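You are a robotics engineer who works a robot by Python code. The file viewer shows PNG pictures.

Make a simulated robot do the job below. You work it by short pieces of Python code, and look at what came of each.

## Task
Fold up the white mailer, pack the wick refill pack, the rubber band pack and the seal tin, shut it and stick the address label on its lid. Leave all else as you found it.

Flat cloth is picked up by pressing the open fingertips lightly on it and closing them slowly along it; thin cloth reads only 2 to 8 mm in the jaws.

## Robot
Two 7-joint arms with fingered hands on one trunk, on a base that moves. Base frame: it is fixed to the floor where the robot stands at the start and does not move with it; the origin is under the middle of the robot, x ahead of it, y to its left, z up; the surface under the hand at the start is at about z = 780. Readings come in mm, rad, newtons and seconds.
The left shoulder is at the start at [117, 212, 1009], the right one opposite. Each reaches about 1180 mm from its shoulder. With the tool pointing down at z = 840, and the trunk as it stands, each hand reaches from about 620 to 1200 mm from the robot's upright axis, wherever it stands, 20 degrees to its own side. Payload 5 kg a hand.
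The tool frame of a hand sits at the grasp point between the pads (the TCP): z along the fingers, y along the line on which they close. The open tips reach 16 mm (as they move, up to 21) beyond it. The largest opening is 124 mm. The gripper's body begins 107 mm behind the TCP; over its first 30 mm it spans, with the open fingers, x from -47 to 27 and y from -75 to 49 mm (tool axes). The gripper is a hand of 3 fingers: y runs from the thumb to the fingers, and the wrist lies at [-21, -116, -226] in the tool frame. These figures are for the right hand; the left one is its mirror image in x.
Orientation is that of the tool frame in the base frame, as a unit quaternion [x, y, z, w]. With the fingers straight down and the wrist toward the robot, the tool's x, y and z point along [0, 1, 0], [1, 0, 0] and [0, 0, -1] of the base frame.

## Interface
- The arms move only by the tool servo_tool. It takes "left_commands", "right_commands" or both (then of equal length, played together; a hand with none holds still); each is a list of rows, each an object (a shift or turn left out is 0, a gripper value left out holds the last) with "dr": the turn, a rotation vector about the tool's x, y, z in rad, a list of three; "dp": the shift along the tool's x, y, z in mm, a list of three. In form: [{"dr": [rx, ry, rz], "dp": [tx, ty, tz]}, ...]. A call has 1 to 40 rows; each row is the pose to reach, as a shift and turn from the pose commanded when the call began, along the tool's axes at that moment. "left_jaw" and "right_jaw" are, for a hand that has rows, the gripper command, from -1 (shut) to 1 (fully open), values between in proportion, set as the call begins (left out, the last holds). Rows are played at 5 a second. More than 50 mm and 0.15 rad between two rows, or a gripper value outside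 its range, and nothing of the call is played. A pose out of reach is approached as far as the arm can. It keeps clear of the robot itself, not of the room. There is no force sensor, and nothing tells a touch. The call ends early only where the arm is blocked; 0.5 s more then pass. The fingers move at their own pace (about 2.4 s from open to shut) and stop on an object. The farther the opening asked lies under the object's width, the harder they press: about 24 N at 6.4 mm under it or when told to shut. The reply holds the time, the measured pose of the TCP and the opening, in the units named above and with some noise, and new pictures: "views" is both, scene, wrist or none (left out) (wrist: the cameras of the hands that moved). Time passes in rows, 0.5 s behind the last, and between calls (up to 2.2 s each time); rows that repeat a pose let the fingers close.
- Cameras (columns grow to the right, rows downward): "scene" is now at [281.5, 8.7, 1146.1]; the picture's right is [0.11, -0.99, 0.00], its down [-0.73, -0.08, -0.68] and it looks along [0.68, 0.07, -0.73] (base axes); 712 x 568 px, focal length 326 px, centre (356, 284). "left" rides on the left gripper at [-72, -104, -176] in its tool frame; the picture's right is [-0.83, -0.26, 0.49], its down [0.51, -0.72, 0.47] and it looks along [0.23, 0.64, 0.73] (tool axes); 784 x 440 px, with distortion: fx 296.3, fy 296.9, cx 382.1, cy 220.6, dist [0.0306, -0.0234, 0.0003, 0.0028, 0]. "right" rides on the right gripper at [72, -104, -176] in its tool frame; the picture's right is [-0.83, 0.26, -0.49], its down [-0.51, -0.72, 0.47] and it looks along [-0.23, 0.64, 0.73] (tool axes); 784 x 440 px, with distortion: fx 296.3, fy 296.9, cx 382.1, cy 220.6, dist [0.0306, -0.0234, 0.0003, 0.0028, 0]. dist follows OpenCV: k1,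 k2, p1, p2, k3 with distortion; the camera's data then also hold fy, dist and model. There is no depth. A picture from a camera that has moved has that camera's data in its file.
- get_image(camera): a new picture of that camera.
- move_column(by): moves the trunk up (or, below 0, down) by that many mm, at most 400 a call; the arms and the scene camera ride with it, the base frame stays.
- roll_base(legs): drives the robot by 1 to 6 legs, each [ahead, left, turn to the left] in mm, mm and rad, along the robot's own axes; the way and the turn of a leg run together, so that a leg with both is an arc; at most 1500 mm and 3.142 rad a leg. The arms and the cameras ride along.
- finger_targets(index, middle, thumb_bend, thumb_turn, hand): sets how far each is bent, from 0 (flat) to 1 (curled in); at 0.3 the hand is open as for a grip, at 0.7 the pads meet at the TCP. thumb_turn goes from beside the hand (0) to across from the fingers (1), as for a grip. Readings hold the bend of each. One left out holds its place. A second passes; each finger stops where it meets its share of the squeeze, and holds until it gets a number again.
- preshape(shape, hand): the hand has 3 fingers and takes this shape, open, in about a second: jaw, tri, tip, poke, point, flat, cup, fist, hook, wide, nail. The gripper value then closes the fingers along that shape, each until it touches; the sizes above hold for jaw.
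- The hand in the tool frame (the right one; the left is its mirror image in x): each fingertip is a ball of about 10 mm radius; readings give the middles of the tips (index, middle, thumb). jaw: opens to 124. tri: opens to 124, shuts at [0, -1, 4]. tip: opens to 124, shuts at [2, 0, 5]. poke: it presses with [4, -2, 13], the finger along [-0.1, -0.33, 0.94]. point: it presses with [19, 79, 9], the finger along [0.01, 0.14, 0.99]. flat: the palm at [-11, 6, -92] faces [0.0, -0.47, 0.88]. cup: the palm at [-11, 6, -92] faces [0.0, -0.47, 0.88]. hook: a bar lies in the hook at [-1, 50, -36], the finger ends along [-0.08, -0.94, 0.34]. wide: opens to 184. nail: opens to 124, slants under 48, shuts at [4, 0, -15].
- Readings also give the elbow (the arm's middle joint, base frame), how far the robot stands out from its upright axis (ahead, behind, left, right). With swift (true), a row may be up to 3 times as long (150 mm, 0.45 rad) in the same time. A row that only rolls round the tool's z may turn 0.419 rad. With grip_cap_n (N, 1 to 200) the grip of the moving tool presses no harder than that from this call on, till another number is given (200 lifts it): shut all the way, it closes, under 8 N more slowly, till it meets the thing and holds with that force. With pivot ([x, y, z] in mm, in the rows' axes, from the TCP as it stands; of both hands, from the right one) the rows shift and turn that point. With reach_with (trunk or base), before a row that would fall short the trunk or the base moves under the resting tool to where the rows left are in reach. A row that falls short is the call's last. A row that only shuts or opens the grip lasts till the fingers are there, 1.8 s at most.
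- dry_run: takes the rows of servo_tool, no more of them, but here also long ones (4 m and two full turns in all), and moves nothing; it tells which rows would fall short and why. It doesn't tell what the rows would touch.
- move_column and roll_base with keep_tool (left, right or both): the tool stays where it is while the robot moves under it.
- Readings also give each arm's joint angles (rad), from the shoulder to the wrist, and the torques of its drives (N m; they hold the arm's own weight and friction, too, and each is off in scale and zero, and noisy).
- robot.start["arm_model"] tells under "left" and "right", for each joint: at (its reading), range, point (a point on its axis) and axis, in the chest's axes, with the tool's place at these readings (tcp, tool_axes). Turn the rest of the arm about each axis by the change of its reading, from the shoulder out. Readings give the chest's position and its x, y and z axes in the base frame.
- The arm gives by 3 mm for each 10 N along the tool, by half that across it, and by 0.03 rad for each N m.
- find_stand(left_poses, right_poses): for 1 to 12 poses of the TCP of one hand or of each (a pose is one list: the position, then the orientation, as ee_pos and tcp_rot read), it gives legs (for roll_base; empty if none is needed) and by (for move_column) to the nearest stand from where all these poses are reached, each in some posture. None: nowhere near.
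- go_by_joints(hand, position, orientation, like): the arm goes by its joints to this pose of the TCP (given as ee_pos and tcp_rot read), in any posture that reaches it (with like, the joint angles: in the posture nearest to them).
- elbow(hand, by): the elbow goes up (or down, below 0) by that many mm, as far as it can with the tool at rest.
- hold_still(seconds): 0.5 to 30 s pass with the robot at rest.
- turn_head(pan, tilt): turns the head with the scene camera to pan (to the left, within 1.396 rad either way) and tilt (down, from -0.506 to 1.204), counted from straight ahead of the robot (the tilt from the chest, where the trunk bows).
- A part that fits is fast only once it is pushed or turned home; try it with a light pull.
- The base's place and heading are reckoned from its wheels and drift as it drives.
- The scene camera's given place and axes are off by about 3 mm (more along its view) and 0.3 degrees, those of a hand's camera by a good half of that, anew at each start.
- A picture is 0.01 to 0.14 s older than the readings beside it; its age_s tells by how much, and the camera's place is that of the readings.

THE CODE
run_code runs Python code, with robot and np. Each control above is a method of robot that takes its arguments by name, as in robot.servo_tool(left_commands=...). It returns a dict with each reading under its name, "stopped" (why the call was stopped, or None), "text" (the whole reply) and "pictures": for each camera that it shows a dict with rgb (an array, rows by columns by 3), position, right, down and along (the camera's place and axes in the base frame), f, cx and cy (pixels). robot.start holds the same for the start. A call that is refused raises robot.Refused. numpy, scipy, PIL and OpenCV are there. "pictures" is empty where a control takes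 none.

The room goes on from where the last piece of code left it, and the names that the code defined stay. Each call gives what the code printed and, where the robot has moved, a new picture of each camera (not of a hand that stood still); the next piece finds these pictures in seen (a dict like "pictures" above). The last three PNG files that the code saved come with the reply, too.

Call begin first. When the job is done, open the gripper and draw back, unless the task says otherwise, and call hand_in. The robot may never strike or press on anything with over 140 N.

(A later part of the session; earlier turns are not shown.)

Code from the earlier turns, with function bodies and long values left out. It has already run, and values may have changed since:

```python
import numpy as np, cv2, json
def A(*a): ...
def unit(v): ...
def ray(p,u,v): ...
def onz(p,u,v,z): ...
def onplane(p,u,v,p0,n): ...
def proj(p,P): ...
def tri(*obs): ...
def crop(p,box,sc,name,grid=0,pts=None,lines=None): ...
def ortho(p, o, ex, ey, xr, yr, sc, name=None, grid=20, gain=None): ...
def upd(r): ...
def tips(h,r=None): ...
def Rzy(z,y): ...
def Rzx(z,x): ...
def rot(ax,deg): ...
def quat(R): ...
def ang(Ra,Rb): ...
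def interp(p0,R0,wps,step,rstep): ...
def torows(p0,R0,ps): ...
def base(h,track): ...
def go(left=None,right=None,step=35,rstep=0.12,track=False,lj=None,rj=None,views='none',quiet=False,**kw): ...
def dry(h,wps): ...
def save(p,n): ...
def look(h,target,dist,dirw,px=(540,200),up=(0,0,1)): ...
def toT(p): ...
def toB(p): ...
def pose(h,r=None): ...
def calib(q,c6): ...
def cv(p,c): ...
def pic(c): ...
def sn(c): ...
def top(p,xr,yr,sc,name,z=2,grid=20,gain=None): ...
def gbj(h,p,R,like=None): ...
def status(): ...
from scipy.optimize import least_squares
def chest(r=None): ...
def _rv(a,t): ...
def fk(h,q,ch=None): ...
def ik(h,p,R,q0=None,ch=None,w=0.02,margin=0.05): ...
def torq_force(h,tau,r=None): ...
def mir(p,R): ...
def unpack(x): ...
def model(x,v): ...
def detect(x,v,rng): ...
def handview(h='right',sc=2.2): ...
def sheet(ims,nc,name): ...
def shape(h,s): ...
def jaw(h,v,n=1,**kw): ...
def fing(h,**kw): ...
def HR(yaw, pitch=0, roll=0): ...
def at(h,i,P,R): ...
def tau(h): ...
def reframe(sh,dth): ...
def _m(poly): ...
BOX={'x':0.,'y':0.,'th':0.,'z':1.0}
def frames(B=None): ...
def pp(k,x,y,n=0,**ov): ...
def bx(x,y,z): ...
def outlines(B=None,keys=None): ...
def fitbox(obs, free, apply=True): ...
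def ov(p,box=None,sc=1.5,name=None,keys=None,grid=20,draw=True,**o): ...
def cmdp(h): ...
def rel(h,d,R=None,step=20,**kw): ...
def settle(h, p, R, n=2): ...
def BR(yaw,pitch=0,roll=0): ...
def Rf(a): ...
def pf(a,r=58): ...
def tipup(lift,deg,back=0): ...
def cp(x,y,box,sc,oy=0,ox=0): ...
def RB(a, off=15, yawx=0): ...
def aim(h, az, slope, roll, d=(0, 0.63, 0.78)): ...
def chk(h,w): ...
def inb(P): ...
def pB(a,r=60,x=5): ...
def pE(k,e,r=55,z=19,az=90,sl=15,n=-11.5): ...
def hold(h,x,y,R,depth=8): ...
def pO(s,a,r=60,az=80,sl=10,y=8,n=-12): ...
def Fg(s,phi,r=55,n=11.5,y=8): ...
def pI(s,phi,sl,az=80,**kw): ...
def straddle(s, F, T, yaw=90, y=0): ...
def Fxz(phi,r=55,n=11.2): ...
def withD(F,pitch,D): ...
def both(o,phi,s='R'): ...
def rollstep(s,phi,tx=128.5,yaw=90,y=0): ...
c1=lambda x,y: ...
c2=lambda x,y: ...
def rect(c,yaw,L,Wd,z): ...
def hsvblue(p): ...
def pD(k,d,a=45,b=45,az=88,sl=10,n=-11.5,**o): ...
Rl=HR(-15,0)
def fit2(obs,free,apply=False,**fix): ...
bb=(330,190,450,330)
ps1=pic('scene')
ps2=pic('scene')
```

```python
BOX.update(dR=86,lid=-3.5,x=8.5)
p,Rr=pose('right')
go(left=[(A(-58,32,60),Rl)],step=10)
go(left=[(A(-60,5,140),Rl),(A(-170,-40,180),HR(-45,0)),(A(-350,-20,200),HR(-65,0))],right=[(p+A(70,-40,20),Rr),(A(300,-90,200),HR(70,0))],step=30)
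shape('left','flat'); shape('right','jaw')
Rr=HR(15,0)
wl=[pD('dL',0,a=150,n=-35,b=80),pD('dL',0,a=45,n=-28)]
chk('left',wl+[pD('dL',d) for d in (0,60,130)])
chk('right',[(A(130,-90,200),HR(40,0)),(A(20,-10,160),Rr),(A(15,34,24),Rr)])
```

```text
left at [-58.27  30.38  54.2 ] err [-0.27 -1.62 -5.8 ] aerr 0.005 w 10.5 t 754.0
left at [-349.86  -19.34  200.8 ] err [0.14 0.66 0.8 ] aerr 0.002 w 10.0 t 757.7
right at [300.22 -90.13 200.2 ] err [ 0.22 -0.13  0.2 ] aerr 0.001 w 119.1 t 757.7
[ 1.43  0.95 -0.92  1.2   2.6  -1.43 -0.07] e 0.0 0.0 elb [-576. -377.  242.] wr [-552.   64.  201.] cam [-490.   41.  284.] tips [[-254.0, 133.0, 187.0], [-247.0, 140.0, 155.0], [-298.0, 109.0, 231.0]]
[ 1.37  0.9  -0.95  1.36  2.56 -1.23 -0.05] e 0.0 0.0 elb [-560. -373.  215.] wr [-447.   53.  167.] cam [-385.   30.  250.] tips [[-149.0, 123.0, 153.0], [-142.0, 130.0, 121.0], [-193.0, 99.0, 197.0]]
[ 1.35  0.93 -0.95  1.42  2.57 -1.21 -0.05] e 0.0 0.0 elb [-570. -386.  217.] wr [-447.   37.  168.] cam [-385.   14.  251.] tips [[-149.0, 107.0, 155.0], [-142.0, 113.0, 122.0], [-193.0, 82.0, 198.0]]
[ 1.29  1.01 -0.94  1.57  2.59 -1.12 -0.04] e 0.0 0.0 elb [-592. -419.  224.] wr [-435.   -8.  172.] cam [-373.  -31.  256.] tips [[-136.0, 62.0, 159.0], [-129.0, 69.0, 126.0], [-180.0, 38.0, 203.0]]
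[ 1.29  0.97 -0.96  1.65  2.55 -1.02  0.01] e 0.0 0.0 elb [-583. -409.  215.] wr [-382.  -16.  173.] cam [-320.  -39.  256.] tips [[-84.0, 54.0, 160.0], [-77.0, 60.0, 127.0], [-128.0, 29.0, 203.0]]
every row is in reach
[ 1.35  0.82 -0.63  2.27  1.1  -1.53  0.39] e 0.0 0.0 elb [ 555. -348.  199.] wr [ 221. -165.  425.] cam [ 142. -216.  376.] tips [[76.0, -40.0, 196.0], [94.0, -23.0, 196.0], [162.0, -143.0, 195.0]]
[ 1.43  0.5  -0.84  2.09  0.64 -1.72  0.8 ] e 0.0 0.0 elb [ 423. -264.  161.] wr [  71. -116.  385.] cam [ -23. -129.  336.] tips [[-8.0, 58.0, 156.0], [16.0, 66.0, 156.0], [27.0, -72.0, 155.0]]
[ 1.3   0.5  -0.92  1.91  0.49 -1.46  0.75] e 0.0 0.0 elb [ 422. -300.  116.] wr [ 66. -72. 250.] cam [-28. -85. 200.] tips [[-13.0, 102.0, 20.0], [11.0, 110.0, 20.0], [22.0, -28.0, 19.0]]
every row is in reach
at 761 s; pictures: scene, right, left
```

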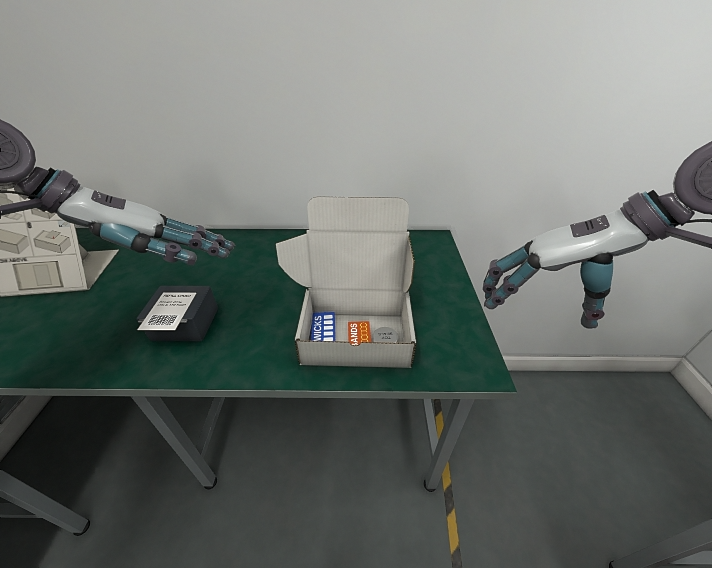

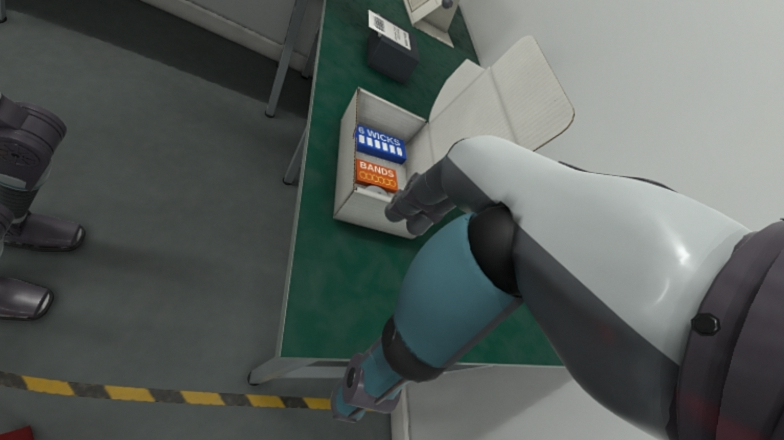

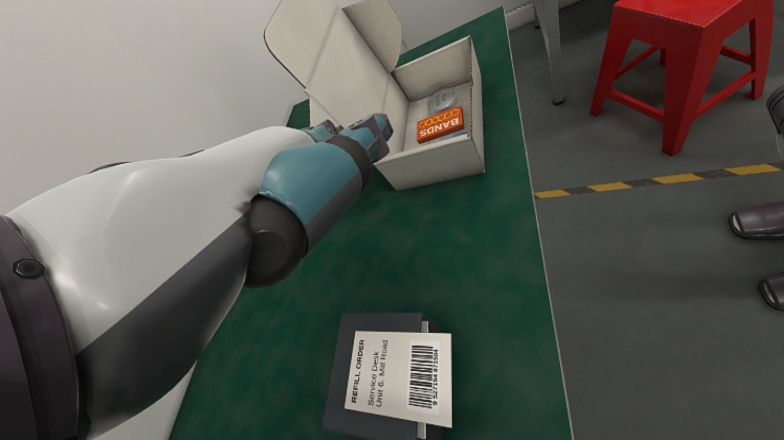

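```python
go(right=[(A(220,-100,200),HR(50,0)),(A(120,-90,200),HR(35,0)),(A(20,-20,170),Rr)],left=[wl[0]],rj=-0.85,step=22)
status()
go(right=[(A(15,25,100),Rr),(A(15,33,40),Rr)],left=[wl[1]],step=18)
t0=tau('right')
go(right=[(A(15,33,23),Rr)],step=4)
print(np.round(t0,1),np.round(tau('right'),1)); status()
ps=pic('scene'); ov(ps,(260,180,470,390),5,'a.png')
```

```text
left at [-302.34   16.92  175.2 ] err [ 0.55 -3.03 -1.68] aerr 0.006 w 119.0 t 766.8
right at [ 23.45 -20.38 170.  ] err [ 3.45 -0.38  0.  ] aerr 0.007 w 8.9 t 766.8
left [-302.34   16.92  175.2 ] flat [0.0, 0.0, 0.7, 0.0] q [1.412, 0.948, -0.895, 1.204, 2.583, -1.436, -0.059] elbow [-574.04 -378.5   239.4 ]
  tips [[-253.1, 130.5, 185.0], [-246.4, 137.0, 152.3], [-297.2, 106.3, 228.7]]
right [ 23.45 -20.38 170.  ] jaw [0.67, 0.67, 0.67, 1.0] q [1.489, 0.539, -0.904, 2.114, 0.688, -1.707, 0.869] elbow [ 443.02 -256.55  185.5 ]
  tips [[12.1, -8.3, 165.0], [33.9, -2.8, 165.6], [28.2, -35.5, 165.9]]
left at [-198.33   10.2   144.7 ] err [-0.44  0.58  1.99] aerr 0.006 w 119.0 t 769.8
right at [11.55 32.97 41.5 ] err [-3.45 -0.03  1.5 ] aerr 0.006 w 8.9 t 769.8
right at [13.5 33.2 27.6] err [-1.5  0.2  4.6] aerr 0.009 w 9.1 t 771.3
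[33.7  3.1 14.7 10.2 -0.5  1.1  0.2] [26.4  6.2  8.7  6.4 -0.1 -0.2  0. ]
left [-200.49    9.13  143.7 ] flat [0.0, 0.0, 0.7, 0.0] q [1.312, 0.867, -0.838, 1.356, 2.48, -1.265, 0.002] elbow [-549.13 -376.53  197.3 ]
  tips [[-151.3, 122.7, 153.5], [-144.6, 129.3, 120.8], [-195.4, 98.5, 197.2]]
right [13.5 33.2 27.6] jaw [0.67, 0.67, 0.67, 1.0] q [1.356, 0.531, -0.997, 1.909, 0.534, -1.424, 0.808] elbow [ 435.96 -290.72  140.  ]
  tips [[2.1, 46.4, 23.0], [23.9, 50.8, 23.0], [17.3, 19.3, 24.0]]
at 771 s; pictures: scene, right, left, a.png
```

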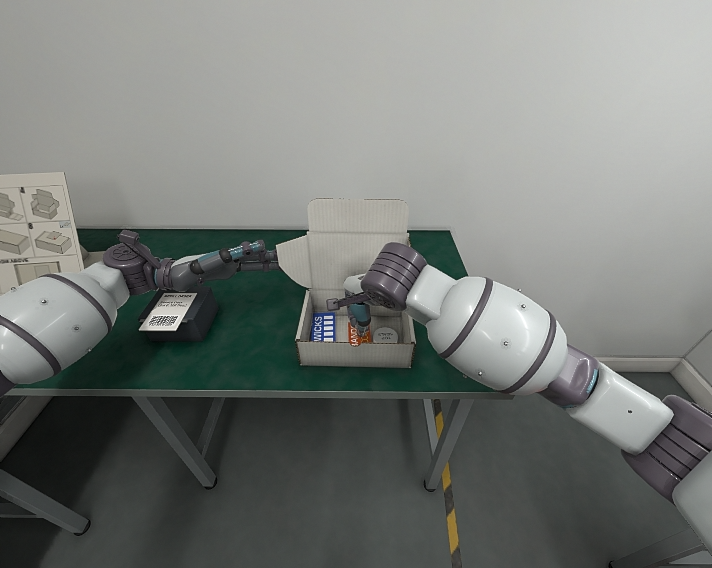

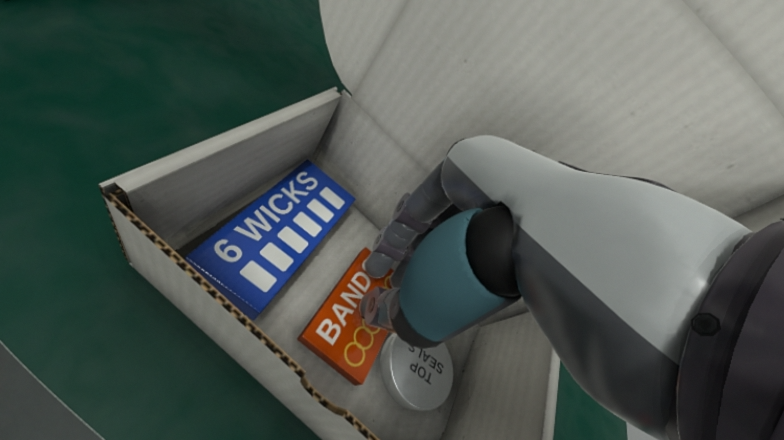

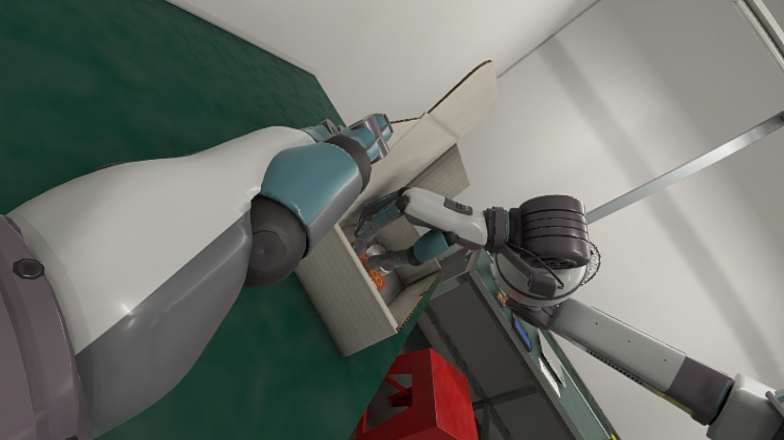

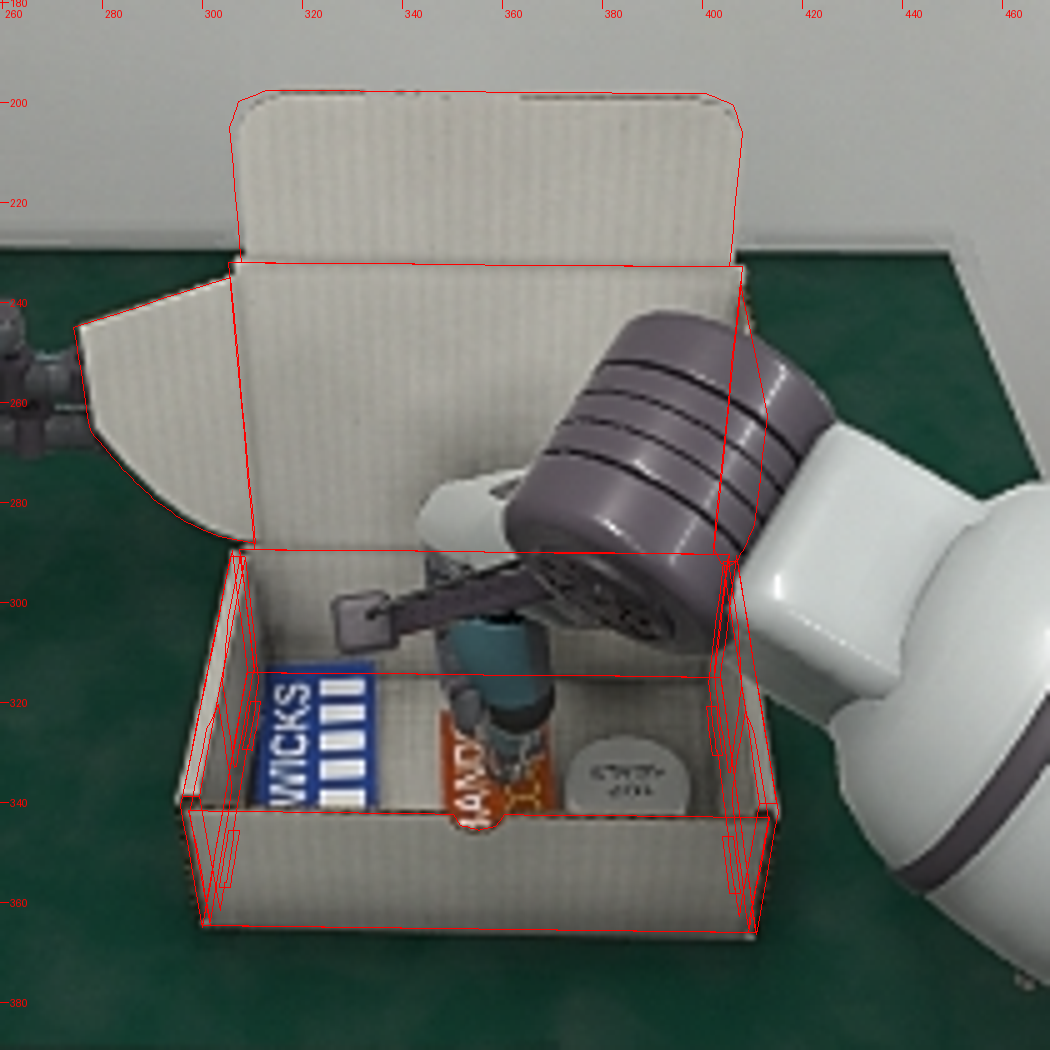

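```python
go(left=[pD('dL',d) for d in (0,15,30,45,60,75)]+[pD('dL',d,a=42,b=52,lid=0) for d in (90,105,118,128)],step=6)
bl=(260,190,380,330)
ps1=pic('scene'); i1=ov(ps1,bl,6,'a1.png',dL=128)
go(left=[pD('dL',d,b=55) for d in (110,90,75)]+[pD('dL',70,n=-35,b=55)],step=12)
ps2=pic('scene'); i2=ov(ps2,bl,6,'a2.png',dL=85)
```

```text
left at [-135.68  -58.19  155.3 ] err [0.42 2.71 1.33] aerr 0.013 w 119.0 t 777.2
left at [-200.59  -44.87  156.4 ] err [ 0.65  0.54 -1.92] aerr 0.004 w 119.0 t 780.0
at 780 s; pictures: scene, left, a1.png, a2.png
```

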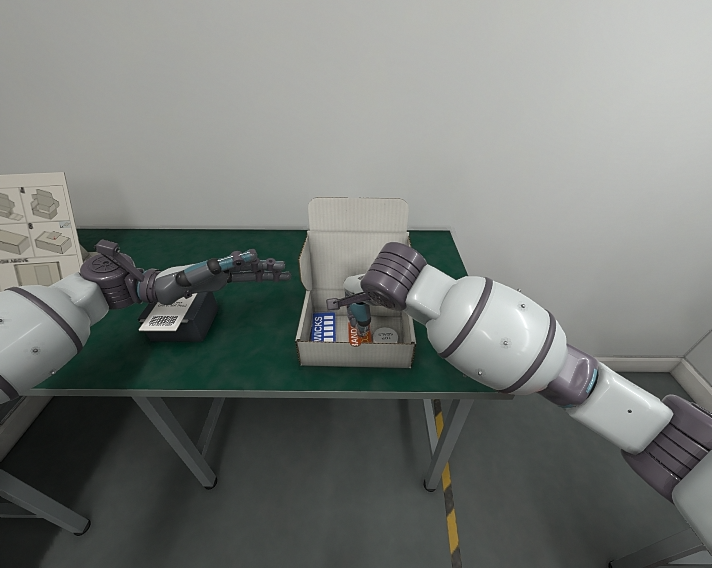

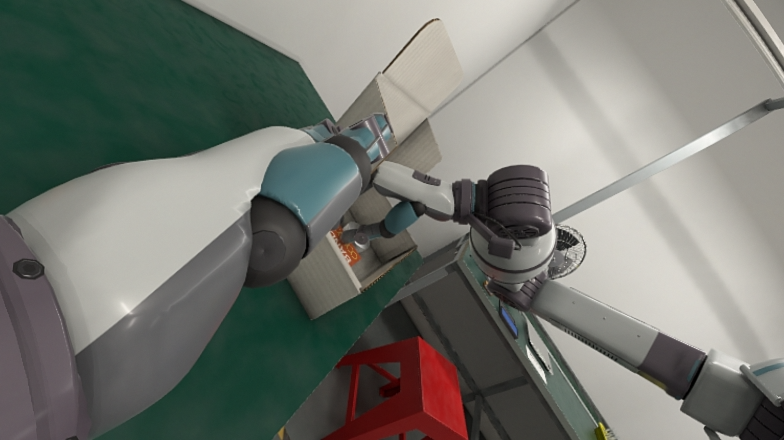

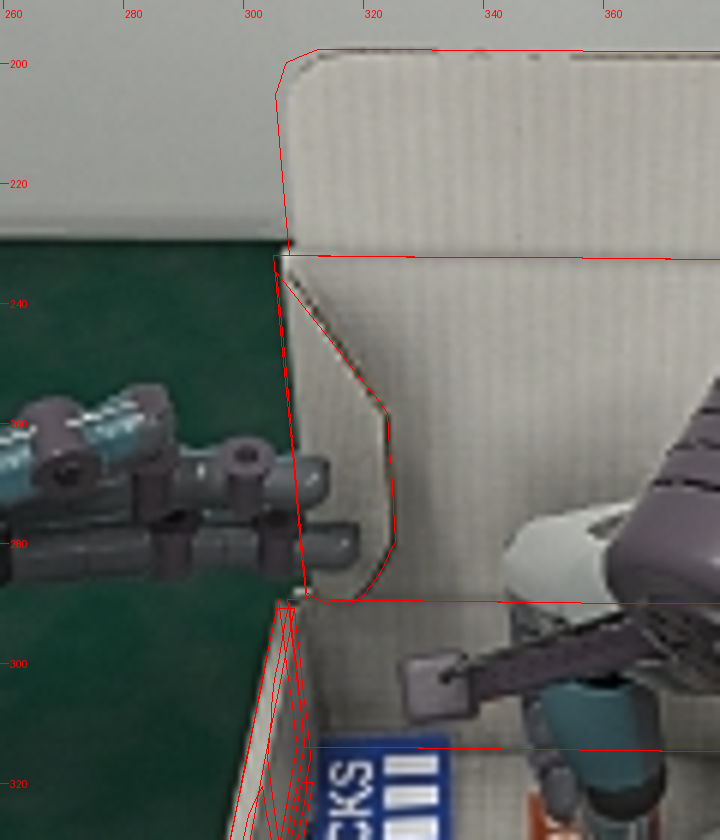

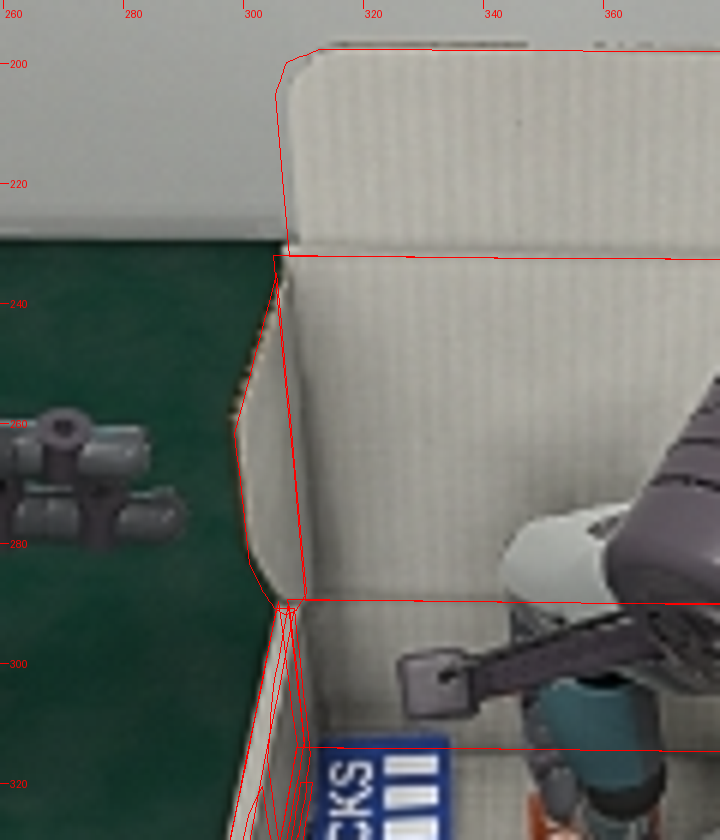

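```python
go(left=[pD('dL',80,n=-18,b=52)]+[pD('dL',d,a=42,b=52,lid=-1) for d in (95,110,122,133)],step=7)
ps1=pic('scene'); i1=ov(ps1,bl,6,'a1.png',dL=133)
go(left=[pD('dL',d,b=55) for d in (110,90,75)]+[pD('dL',70,n=-35,b=55)],step=12)
ps2=pic('scene'); i2=ov(ps2,bl,6,'a2.png',dL=85)
```

```text
left at [-134.49  -57.39  155.6 ] err [-1.46  0.3   0.97] aerr 0.005 w 119.0 t 782.8
left at [-200.29  -49.16  157.9 ] err [ 1.25 -2.35 -0.44] aerr 0.004 w 119.0 t 785.1
at 785 s; pictures: scene, left, a1.png, a2.png
```

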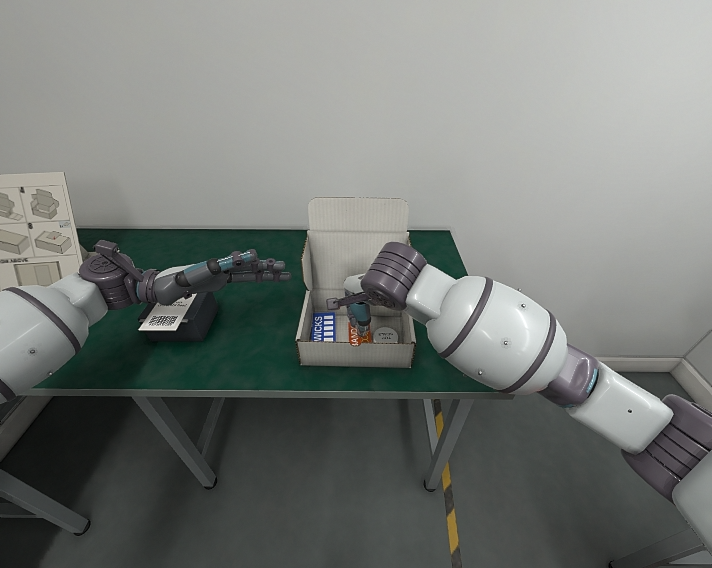

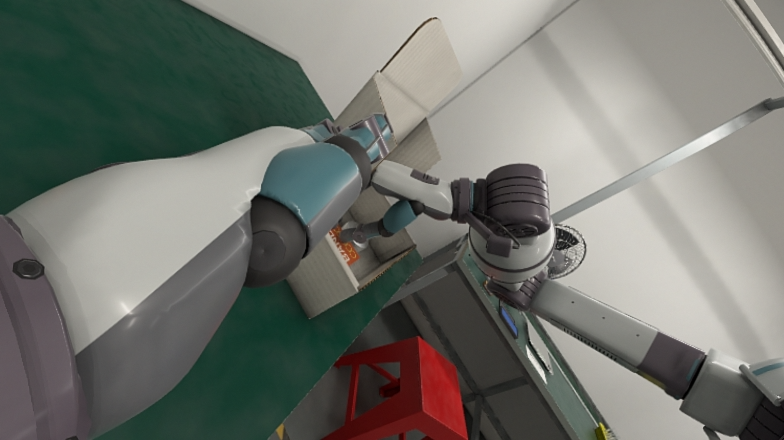

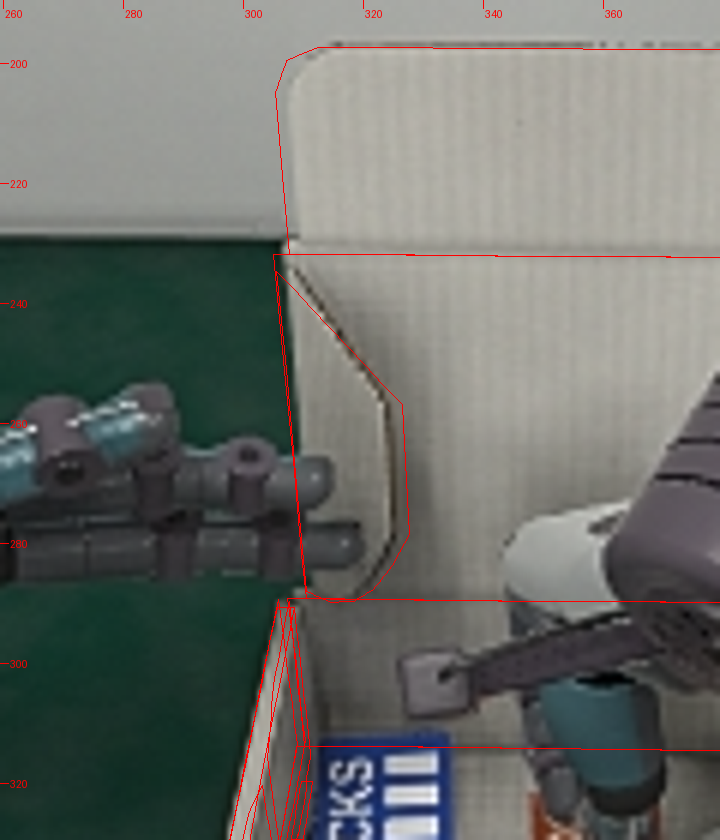

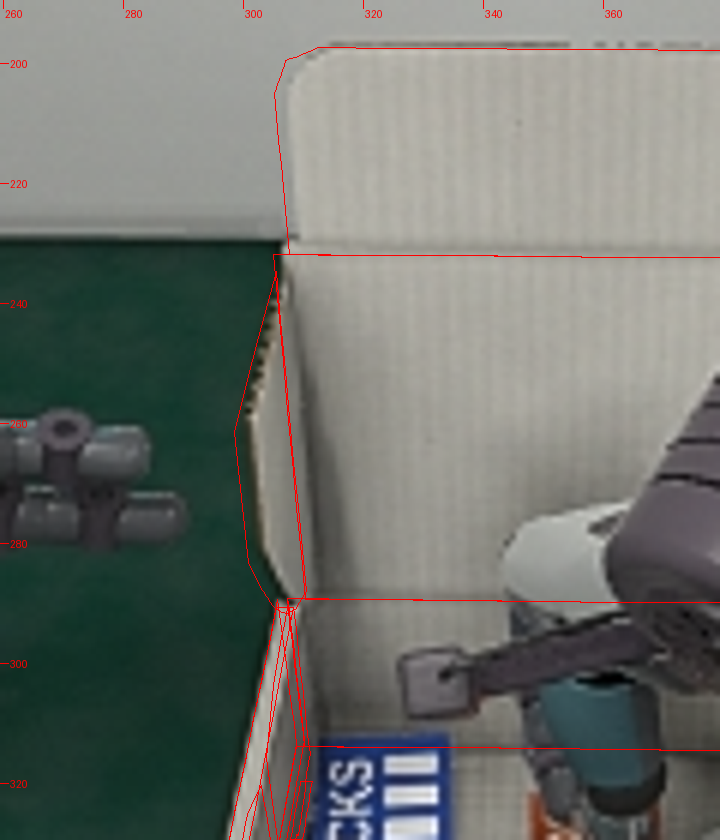

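```python
BOX.update(dL=87.5)
go(right=[(A(14,31,55),Rr)],step=10)
go(right=[(A(15,15,110),Rr),(A(25,-40,170),Rr),(A(160,-190,220),HR(30,0))],left=[pD('dL',70,n=-110,b=100)],step=28)
shape('right','flat')
def pL(h,x,b,phi,n,R,i=1): return at(h,i,pp('lid',x,152.5+b,n,lid=phi),R)
def pT(h,x,r,phi,t,R,n=-11.5,i=1): return at(h,i,pp('tuck',x,297.5+r,n,lid=phi,tuck=t),R)
Rs=aim('right',25,0,0); Rp=aim('left',-92,15,85)
chk('right',[pL('right',90,125,0,170,Rs),pL('right',15,112,0,11.5,Rs)])
chk('left',[pT('left',-200,32,-4,0,Rp,n=-35),pT('left',-35,32,-4,0,Rp,n=-30),pT('left',-35,45,0,50,Rp),pT('left',-35,45,0,97,Rp)])
ps=pic('scene'); ov(ps,(260,180,470,390),5,'a.png')
```

```text
right at [14.68 28.83 50.1 ] err [ 0.68 -2.17 -4.9 ] aerr 0.005 w 10.2 t 786.1
left at [-270.37  -18.1   201.9 ] err [ 1.65 -1.14  1.23] aerr 0.003 w 119.0 t 790.1
right at [ 147.94 -174.46  212.8 ] err [-12.06  15.54  -7.2 ] aerr 0.018 w 10.7 t 790.1
[ 0.23  0.53 -0.22  2.45  0.11 -0.46  0.32] e 0.0 0.0 elb [ 456. -706.    3.] wr [ 236. -349.  147.] cam [ 132. -347.  125.] tips [[77.0, -92.0, 199.0], [98.0, -68.0, 209.0], [62.0, -159.0, 182.0]]
[ 0.62  0.35 -0.39  2.11  0.11 -0.51  0.27] e 0.0 0.0 elb [ 374. -544.  -35.] wr [ 161. -191.  128.] cam [  57. -189.  107.] tips [[2.0, 66.0, 180.0], [23.0, 90.0, 191.0], [-13.0, -1.0, 163.0]]
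right hand would fall short: row 1, 2 (row 1: joint 4 at its end (1 is at the shoulder); short by 128.0 mm and 0.89 rad; another posture of the arm reaches the last pose; with reach_with the robot looks for a place from which the rows are in reach)
[ 1.55  0.88 -0.83  1.26  2.44 -1.48  0.12] e 0.0 0.0 elb [-556. -338.  263.] wr [-497.   97.  320.] cam [-431.   65.  396.] tips [[-197.0, 143.0, 283.0], [-192.0, 151.0, 251.0], [-239.0, 121.0, 330.0]]
[ 1.55  0.76 -0.89  1.46  2.34 -1.22  0.26] e 0.0 0.0 elb [-514. -304.  242.] wr [-332.   92.  321.] cam [-266.   60.  397.] tips [[-32.0, 138.0, 284.0], [-26.0, 146.0, 251.0], [-74.0, 116.0, 330.0]]
[ 1.48  0.88 -0.87  1.69  2.36 -1.13  0.32] e 0.0 0.0 elb [-556. -349.  244.] wr [-332.   23.  332.] cam [-266.   -9.  408.] tips [[-32.0, 69.0, 294.0], [-26.0, 77.0, 262.0], [-74.0, 47.0, 341.0]]
[ 1.42  0.91 -0.87  1.73  2.36 -1.09  0.28] e 0.0 0.0 elb [-565. -368.  233.] wr [-332.    3.  300.] cam [-266.  -29.  376.] tips [[-32.0, 49.0, 263.0], [-26.0, 57.0, 231.0], [-74.0, 27.0, 310.0]]
every row is in reach
at 791 s; pictures: scene, right, left, a.png
```

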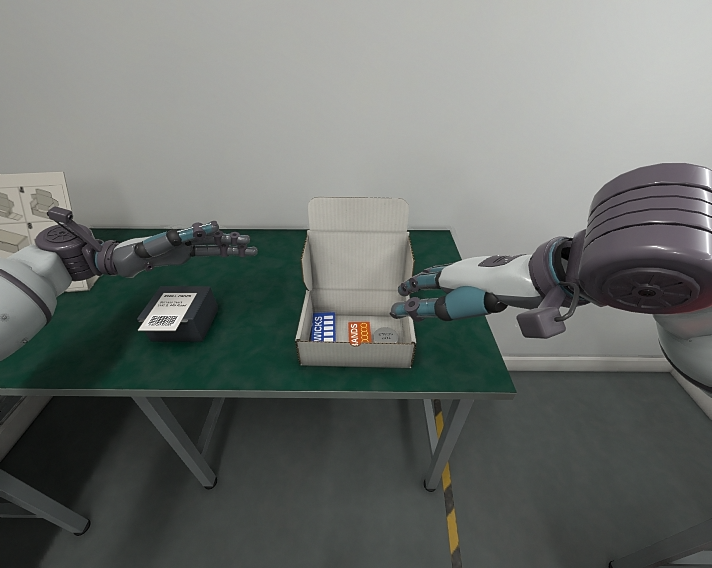

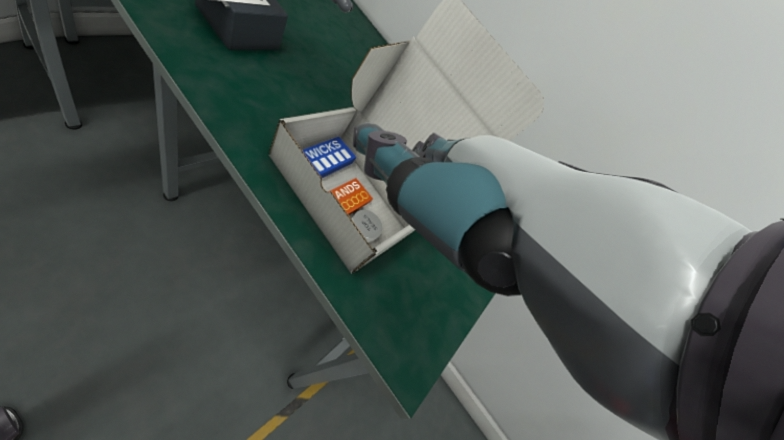

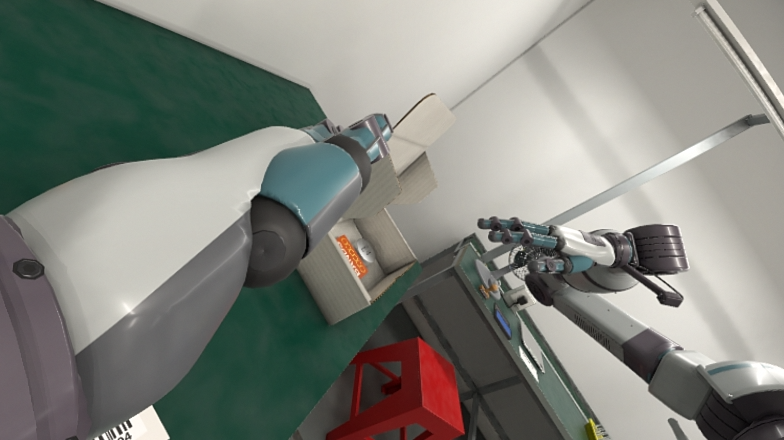

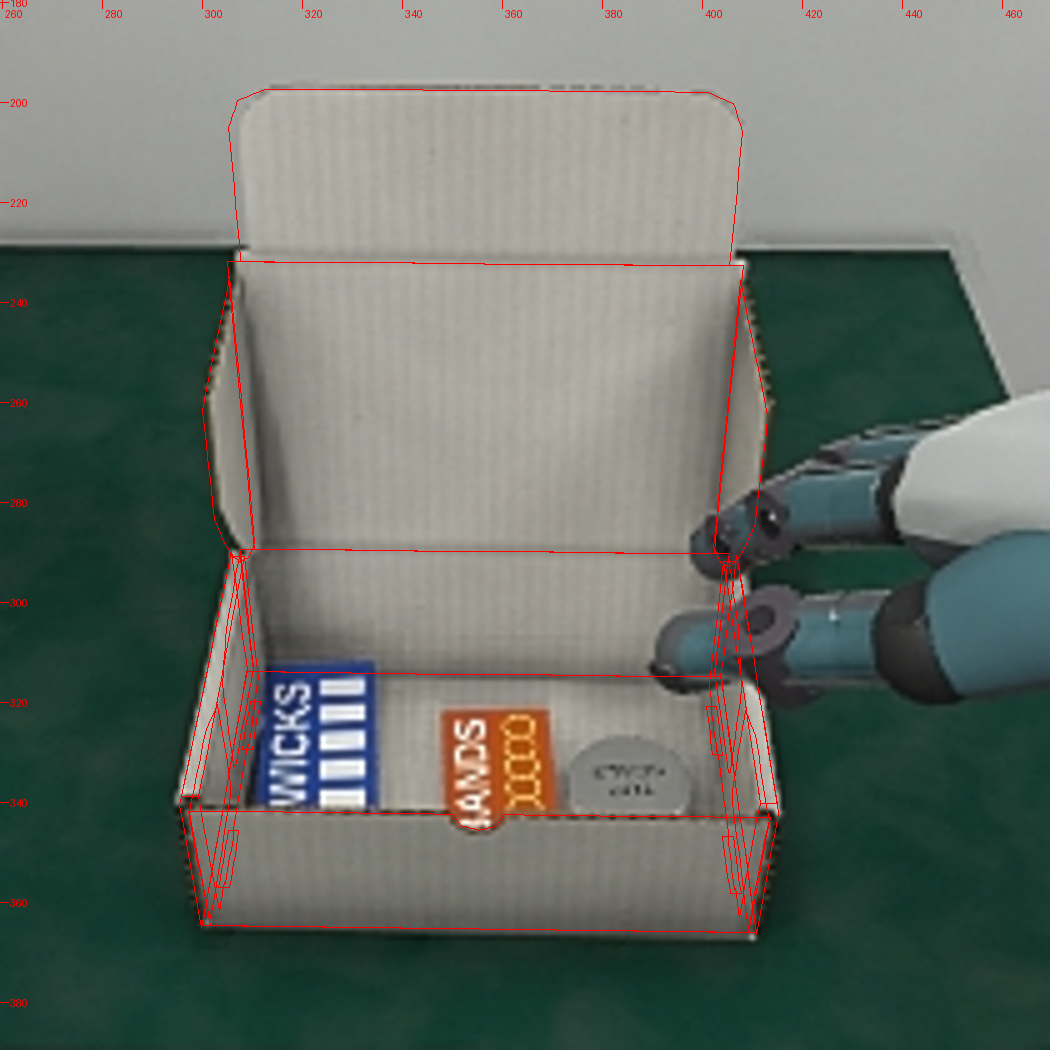

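```python
status()
Rs=aim('right',35,3,0)
wr=[at('right',1,A(60,-10,215),aim('right',38,5,0)),pL('right',15,110,0,40,Rs),pL('right',8,108,0,11.5,Rs)]
chk('right',wr)
```

```text
left [-270.5   -18.04  201.7 ] flat [0.0, 0.0, 0.7, 0.0] q [1.309, 0.993, -0.775, 1.407, 2.546, -1.349, 0.033] elbow [-588.12 -412.32  231.6 ]
  tips [[-221.6, 94.7, 211.6], [-214.0, 101.4, 179.4], [-265.3, 71.1, 255.7]]
right [ 147.83 -174.18  212.9 ] flat [0.05, 0.01, 0.33, 0.16] q [1.349, 0.953, -0.641, 2.51, 1.07, -1.599, 0.731] elbow [ 599.31 -381.96  234.8 ]
  tips [[80.5, -82.0, 236.9], [98.5, -53.4, 233.4], [67.0, -144.0, 268.9]]
[ 0.58  0.81 -0.42  2.32  0.41 -0.44  0.37] e 0.0 0.0 elb [ 560. -566.   77.] wr [ 260. -257.  180.] cam [ 160. -279.  154.] tips [[45.0, -39.0, 206.0], [60.0, -10.0, 215.0], [47.0, -109.0, 193.0]]
[ 0.7   0.62 -0.5   2.14  0.33 -0.44  0.32] e 0.0 0.0 elb [ 486. -519.   26.] wr [ 210. -194.  144.] cam [ 108. -211.  120.] tips [[7.0, 34.0, 180.0], [23.0, 62.0, 190.0], [5.0, -36.0, 166.0]]
[ 0.76  0.6  -0.53  2.07  0.34 -0.43  0.31] e 0.0 0.0 elb [ 477. -494.   27.] wr [ 203. -166.  141.] cam [ 101. -182.  117.] tips [[-0.0, 62.0, 177.0], [16.0, 90.0, 187.0], [-2.0, -8.0, 163.0]]
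right hand would fall short: row 1 (row 1: joint 4 at its end (1 is at the shoulder); short by 142.0 mm and 0.768 rad; another posture of the arm reaches the last pose; with reach_with the robot looks for a place from which the rows are in reach)
at 791 s; pictures: scene
```

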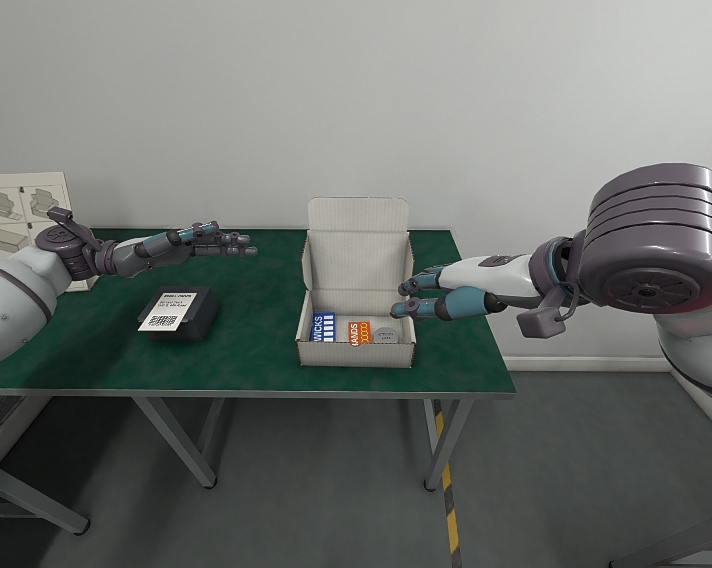

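```python
r=robot.hold_still(seconds=1); upd(r); status()
R0=pose('right')[1]
wr=[at('right',1,A(45,45,200),R0),at('right',1,A(28,68,193),aim('right',35,28,0)),pL('right',15,110,0,28,Rs),pL('right',8,108,0,11.5,Rs)]
chk('right',wr)
```

```text
left [-270.41  -18.    201.7 ] flat [0.0, 0.0, 0.7, 0.0] q [1.309, 0.993, -0.775, 1.407, 2.546, -1.349, 0.033] elbow [-588.12 -412.32  231.6 ]
  tips [[-221.5, 94.7, 211.6], [-213.9, 101.5, 179.4], [-265.2, 71.1, 255.7]]
right [ 147.99 -174.33  212.7 ] flat [0.0, 0.0, 0.32, 0.0] q [1.349, 0.953, -0.641, 2.51, 1.07, -1.599, 0.73] elbow [ 599.31 -381.96  234.8 ]
  tips [[76.6, -77.8, 242.6], [97.3, -52.2, 236.2], [68.8, -138.9, 270.7]]
[ 1.4   0.76 -0.78  2.27  0.91 -1.56  0.64] e 0.0 0.0 elb [ 532. -323.  200.] wr [ 170. -168.  402.] cam [  83. -203.  353.] tips [[24.0, 19.0, 206.0], [45.0, 45.0, 200.0], [17.0, -42.0, 234.0]]
[ 1.11  0.84 -0.74  2.25  0.61 -0.97  0.52] e 0.0 0.0 elb [ 562. -411.  148.] wr [ 209. -179.  282.] cam [ 115. -208.  241.] tips [[11.0, 39.0, 194.0], [28.0, 68.0, 193.0], [14.0, -28.0, 200.0]]
[ 0.76  0.66 -0.56  2.11  0.25 -0.41  0.44] e 0.0 0.0 elb [ 500. -501.   41.] wr [ 210. -181.  140.] cam [ 107. -198.  116.] tips [[6.0, 45.0, 184.0], [24.0, 74.0, 189.0], [7.0, -20.0, 166.0]]
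[ 0.79  0.64 -0.58  2.07  0.26 -0.41  0.43] e 0.0 0.0 elb [ 491. -486.   40.] wr [ 203. -164.  138.] cam [ 100. -181.  113.] tips [[-1.0, 62.0, 182.0], [16.0, 90.0, 187.0], [0.0, -3.0, 164.0]]
every row is in reach
at 792 s; pictures: scene, right
```

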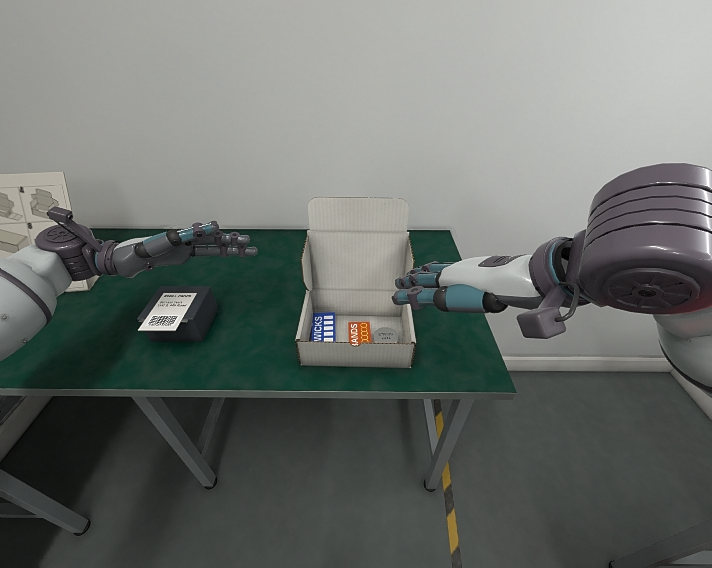

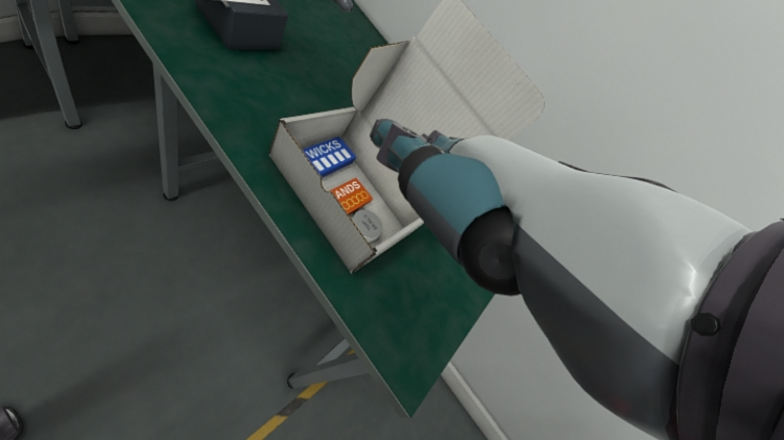

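```python
go(right=wr[:3],left=[pT('left',-220,32,-4,0,Rp,n=-40)],step=22,rstep=0.08)
go(right=[wr[3]],left=[pT('left',-35,32,-4,0,Rp,n=-32)],step=22)
status()
ps=pic('scene'); ov(ps,(260,160,470,370),5,'a.png',lid=-4)
```

```text
left at [-277.38   40.84  271.7 ] err [-1.96  0.7  -0.05] aerr 0.008 w 119.0 t 795.9
right at [52.41  8.13 79.  ] err [0.91 0.36 3.29] aerr 0.004 w 0.0 t 795.9
left at [-88.66  31.4  273.3 ] err [ 1.75 -0.78  0.71] aerr 0.005 w 119.0 t 798.7
right at [44.48 24.14 72.6 ] err [-0.02 -0.06 -0.53] aerr 0.005 w 0.0 t 798.7
left [-88.66  31.4  273.3 ] flat [0.0, 0.0, 0.7, 0.0] q [1.557, 0.763, -0.901, 1.457, 2.347, -1.22, 0.26] elbow [-515.36 -303.77  243.9 ]
  tips [[-29.8, 139.2, 283.8], [-24.3, 147.0, 251.4], [-71.5, 117.0, 330.5]]
right [44.48 24.14 72.6 ] flat [0.0, 0.0, 0.7, 0.0] q [0.815, 0.672, -0.62, 2.066, 0.201, -0.394, 0.524] elbow [ 502.53 -482.46   48.7 ]
  tips [[-0.7, 61.8, 181.5], [16.8, 89.9, 186.3], [1.0, -2.8, 163.2]]
at 799 s; pictures: scene, right, left, a.png
```

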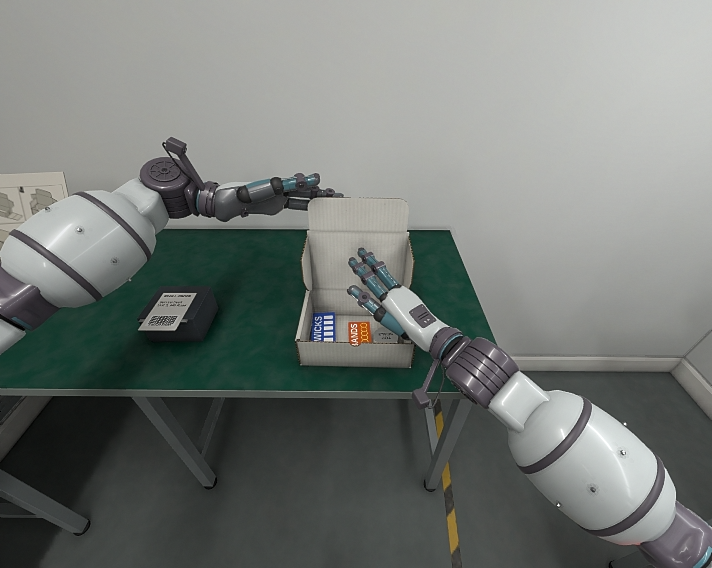

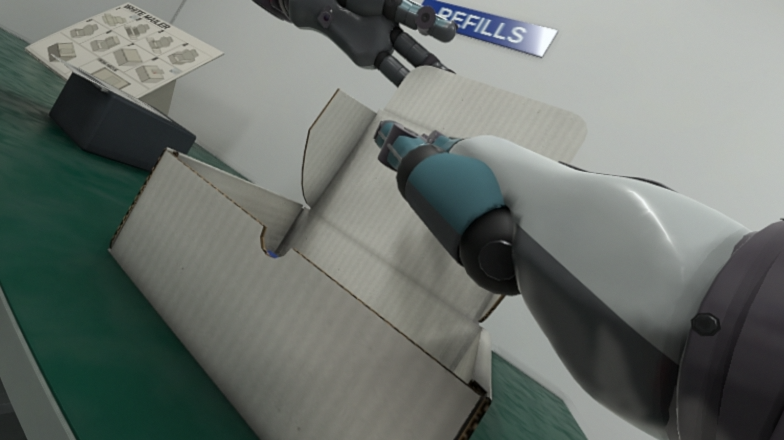

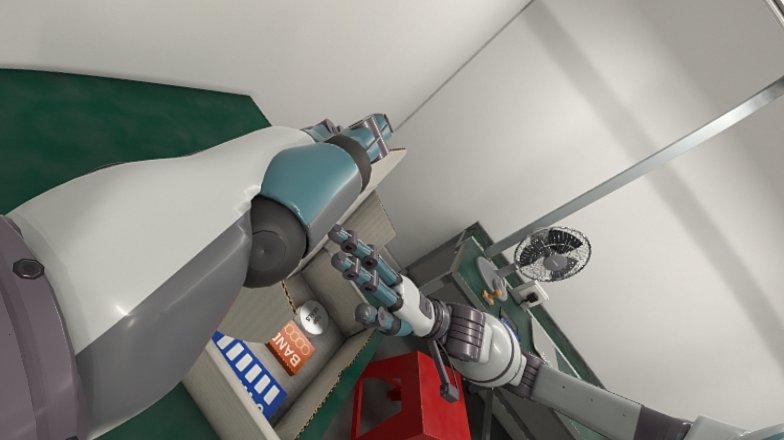

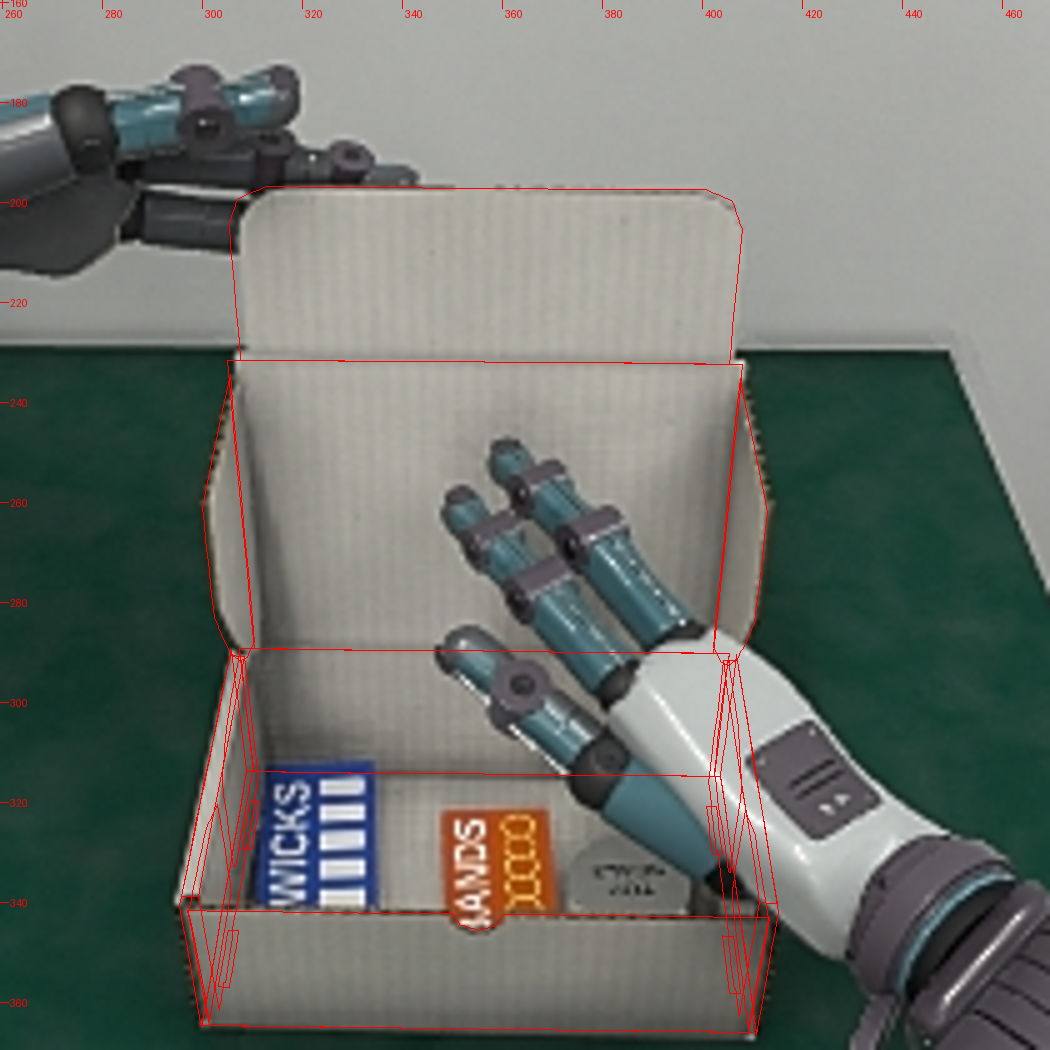

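```python
go(right=[pL('right',4,119,0,11.5,Rs)],left=[pT('left',-18,32,-4,0,Rp,n=-24)],step=10)
go(left=[pT('left',-18,32,0,0,Rp,n=-16),pT('left',-18,36,0,12,Rp),pT('left',-18,42,0,30,Rp),pT('left',-18,46,0,50,Rp)],step=5)
ps=pic('scene'); ov(ps,(260,160,470,370),5,'a.png',lid=0,tuck=50)
status()
```

```text
left at [-73.18  23.75 271.7 ] err [ 0.24 -0.48 -1.73] aerr 0.004 w 119.0 t 799.6
right at [42.37 24.05 83.9 ] err [ 1.87 -0.52 -0.23] aerr 0.009 w 0.0 t 799.6
left at [-74.73 -38.02 286.7 ] err [-1.31  1.55  2.56] aerr 0.014 w 0.0 t 803.3
left [-74.73 -38.02 286.7 ] flat [0.01, 0.0, 0.7, 0.0] q [1.487, 0.869, -0.878, 1.703, 2.351, -1.091, 0.333] elbow [-552.96 -344.18  243.2 ]
  tips [[-14.3, 65.6, 298.5], [-11.1, 80.9, 268.7], [-59.1, 47.2, 344.8]]
right [41.36 22.8  84.  ] flat [0.0, 0.0, 0.7, 0.0] q [0.829, 0.672, -0.628, 2.087, 0.171, -0.422, 0.545] elbow [ 502.76 -476.78   52.  ]
  tips [[-4.9, 59.4, 192.8], [13.4, 84.0, 202.0], [-3.2, -5.0, 173.8]]
at 803 s; pictures: scene, right, left, a.png
```

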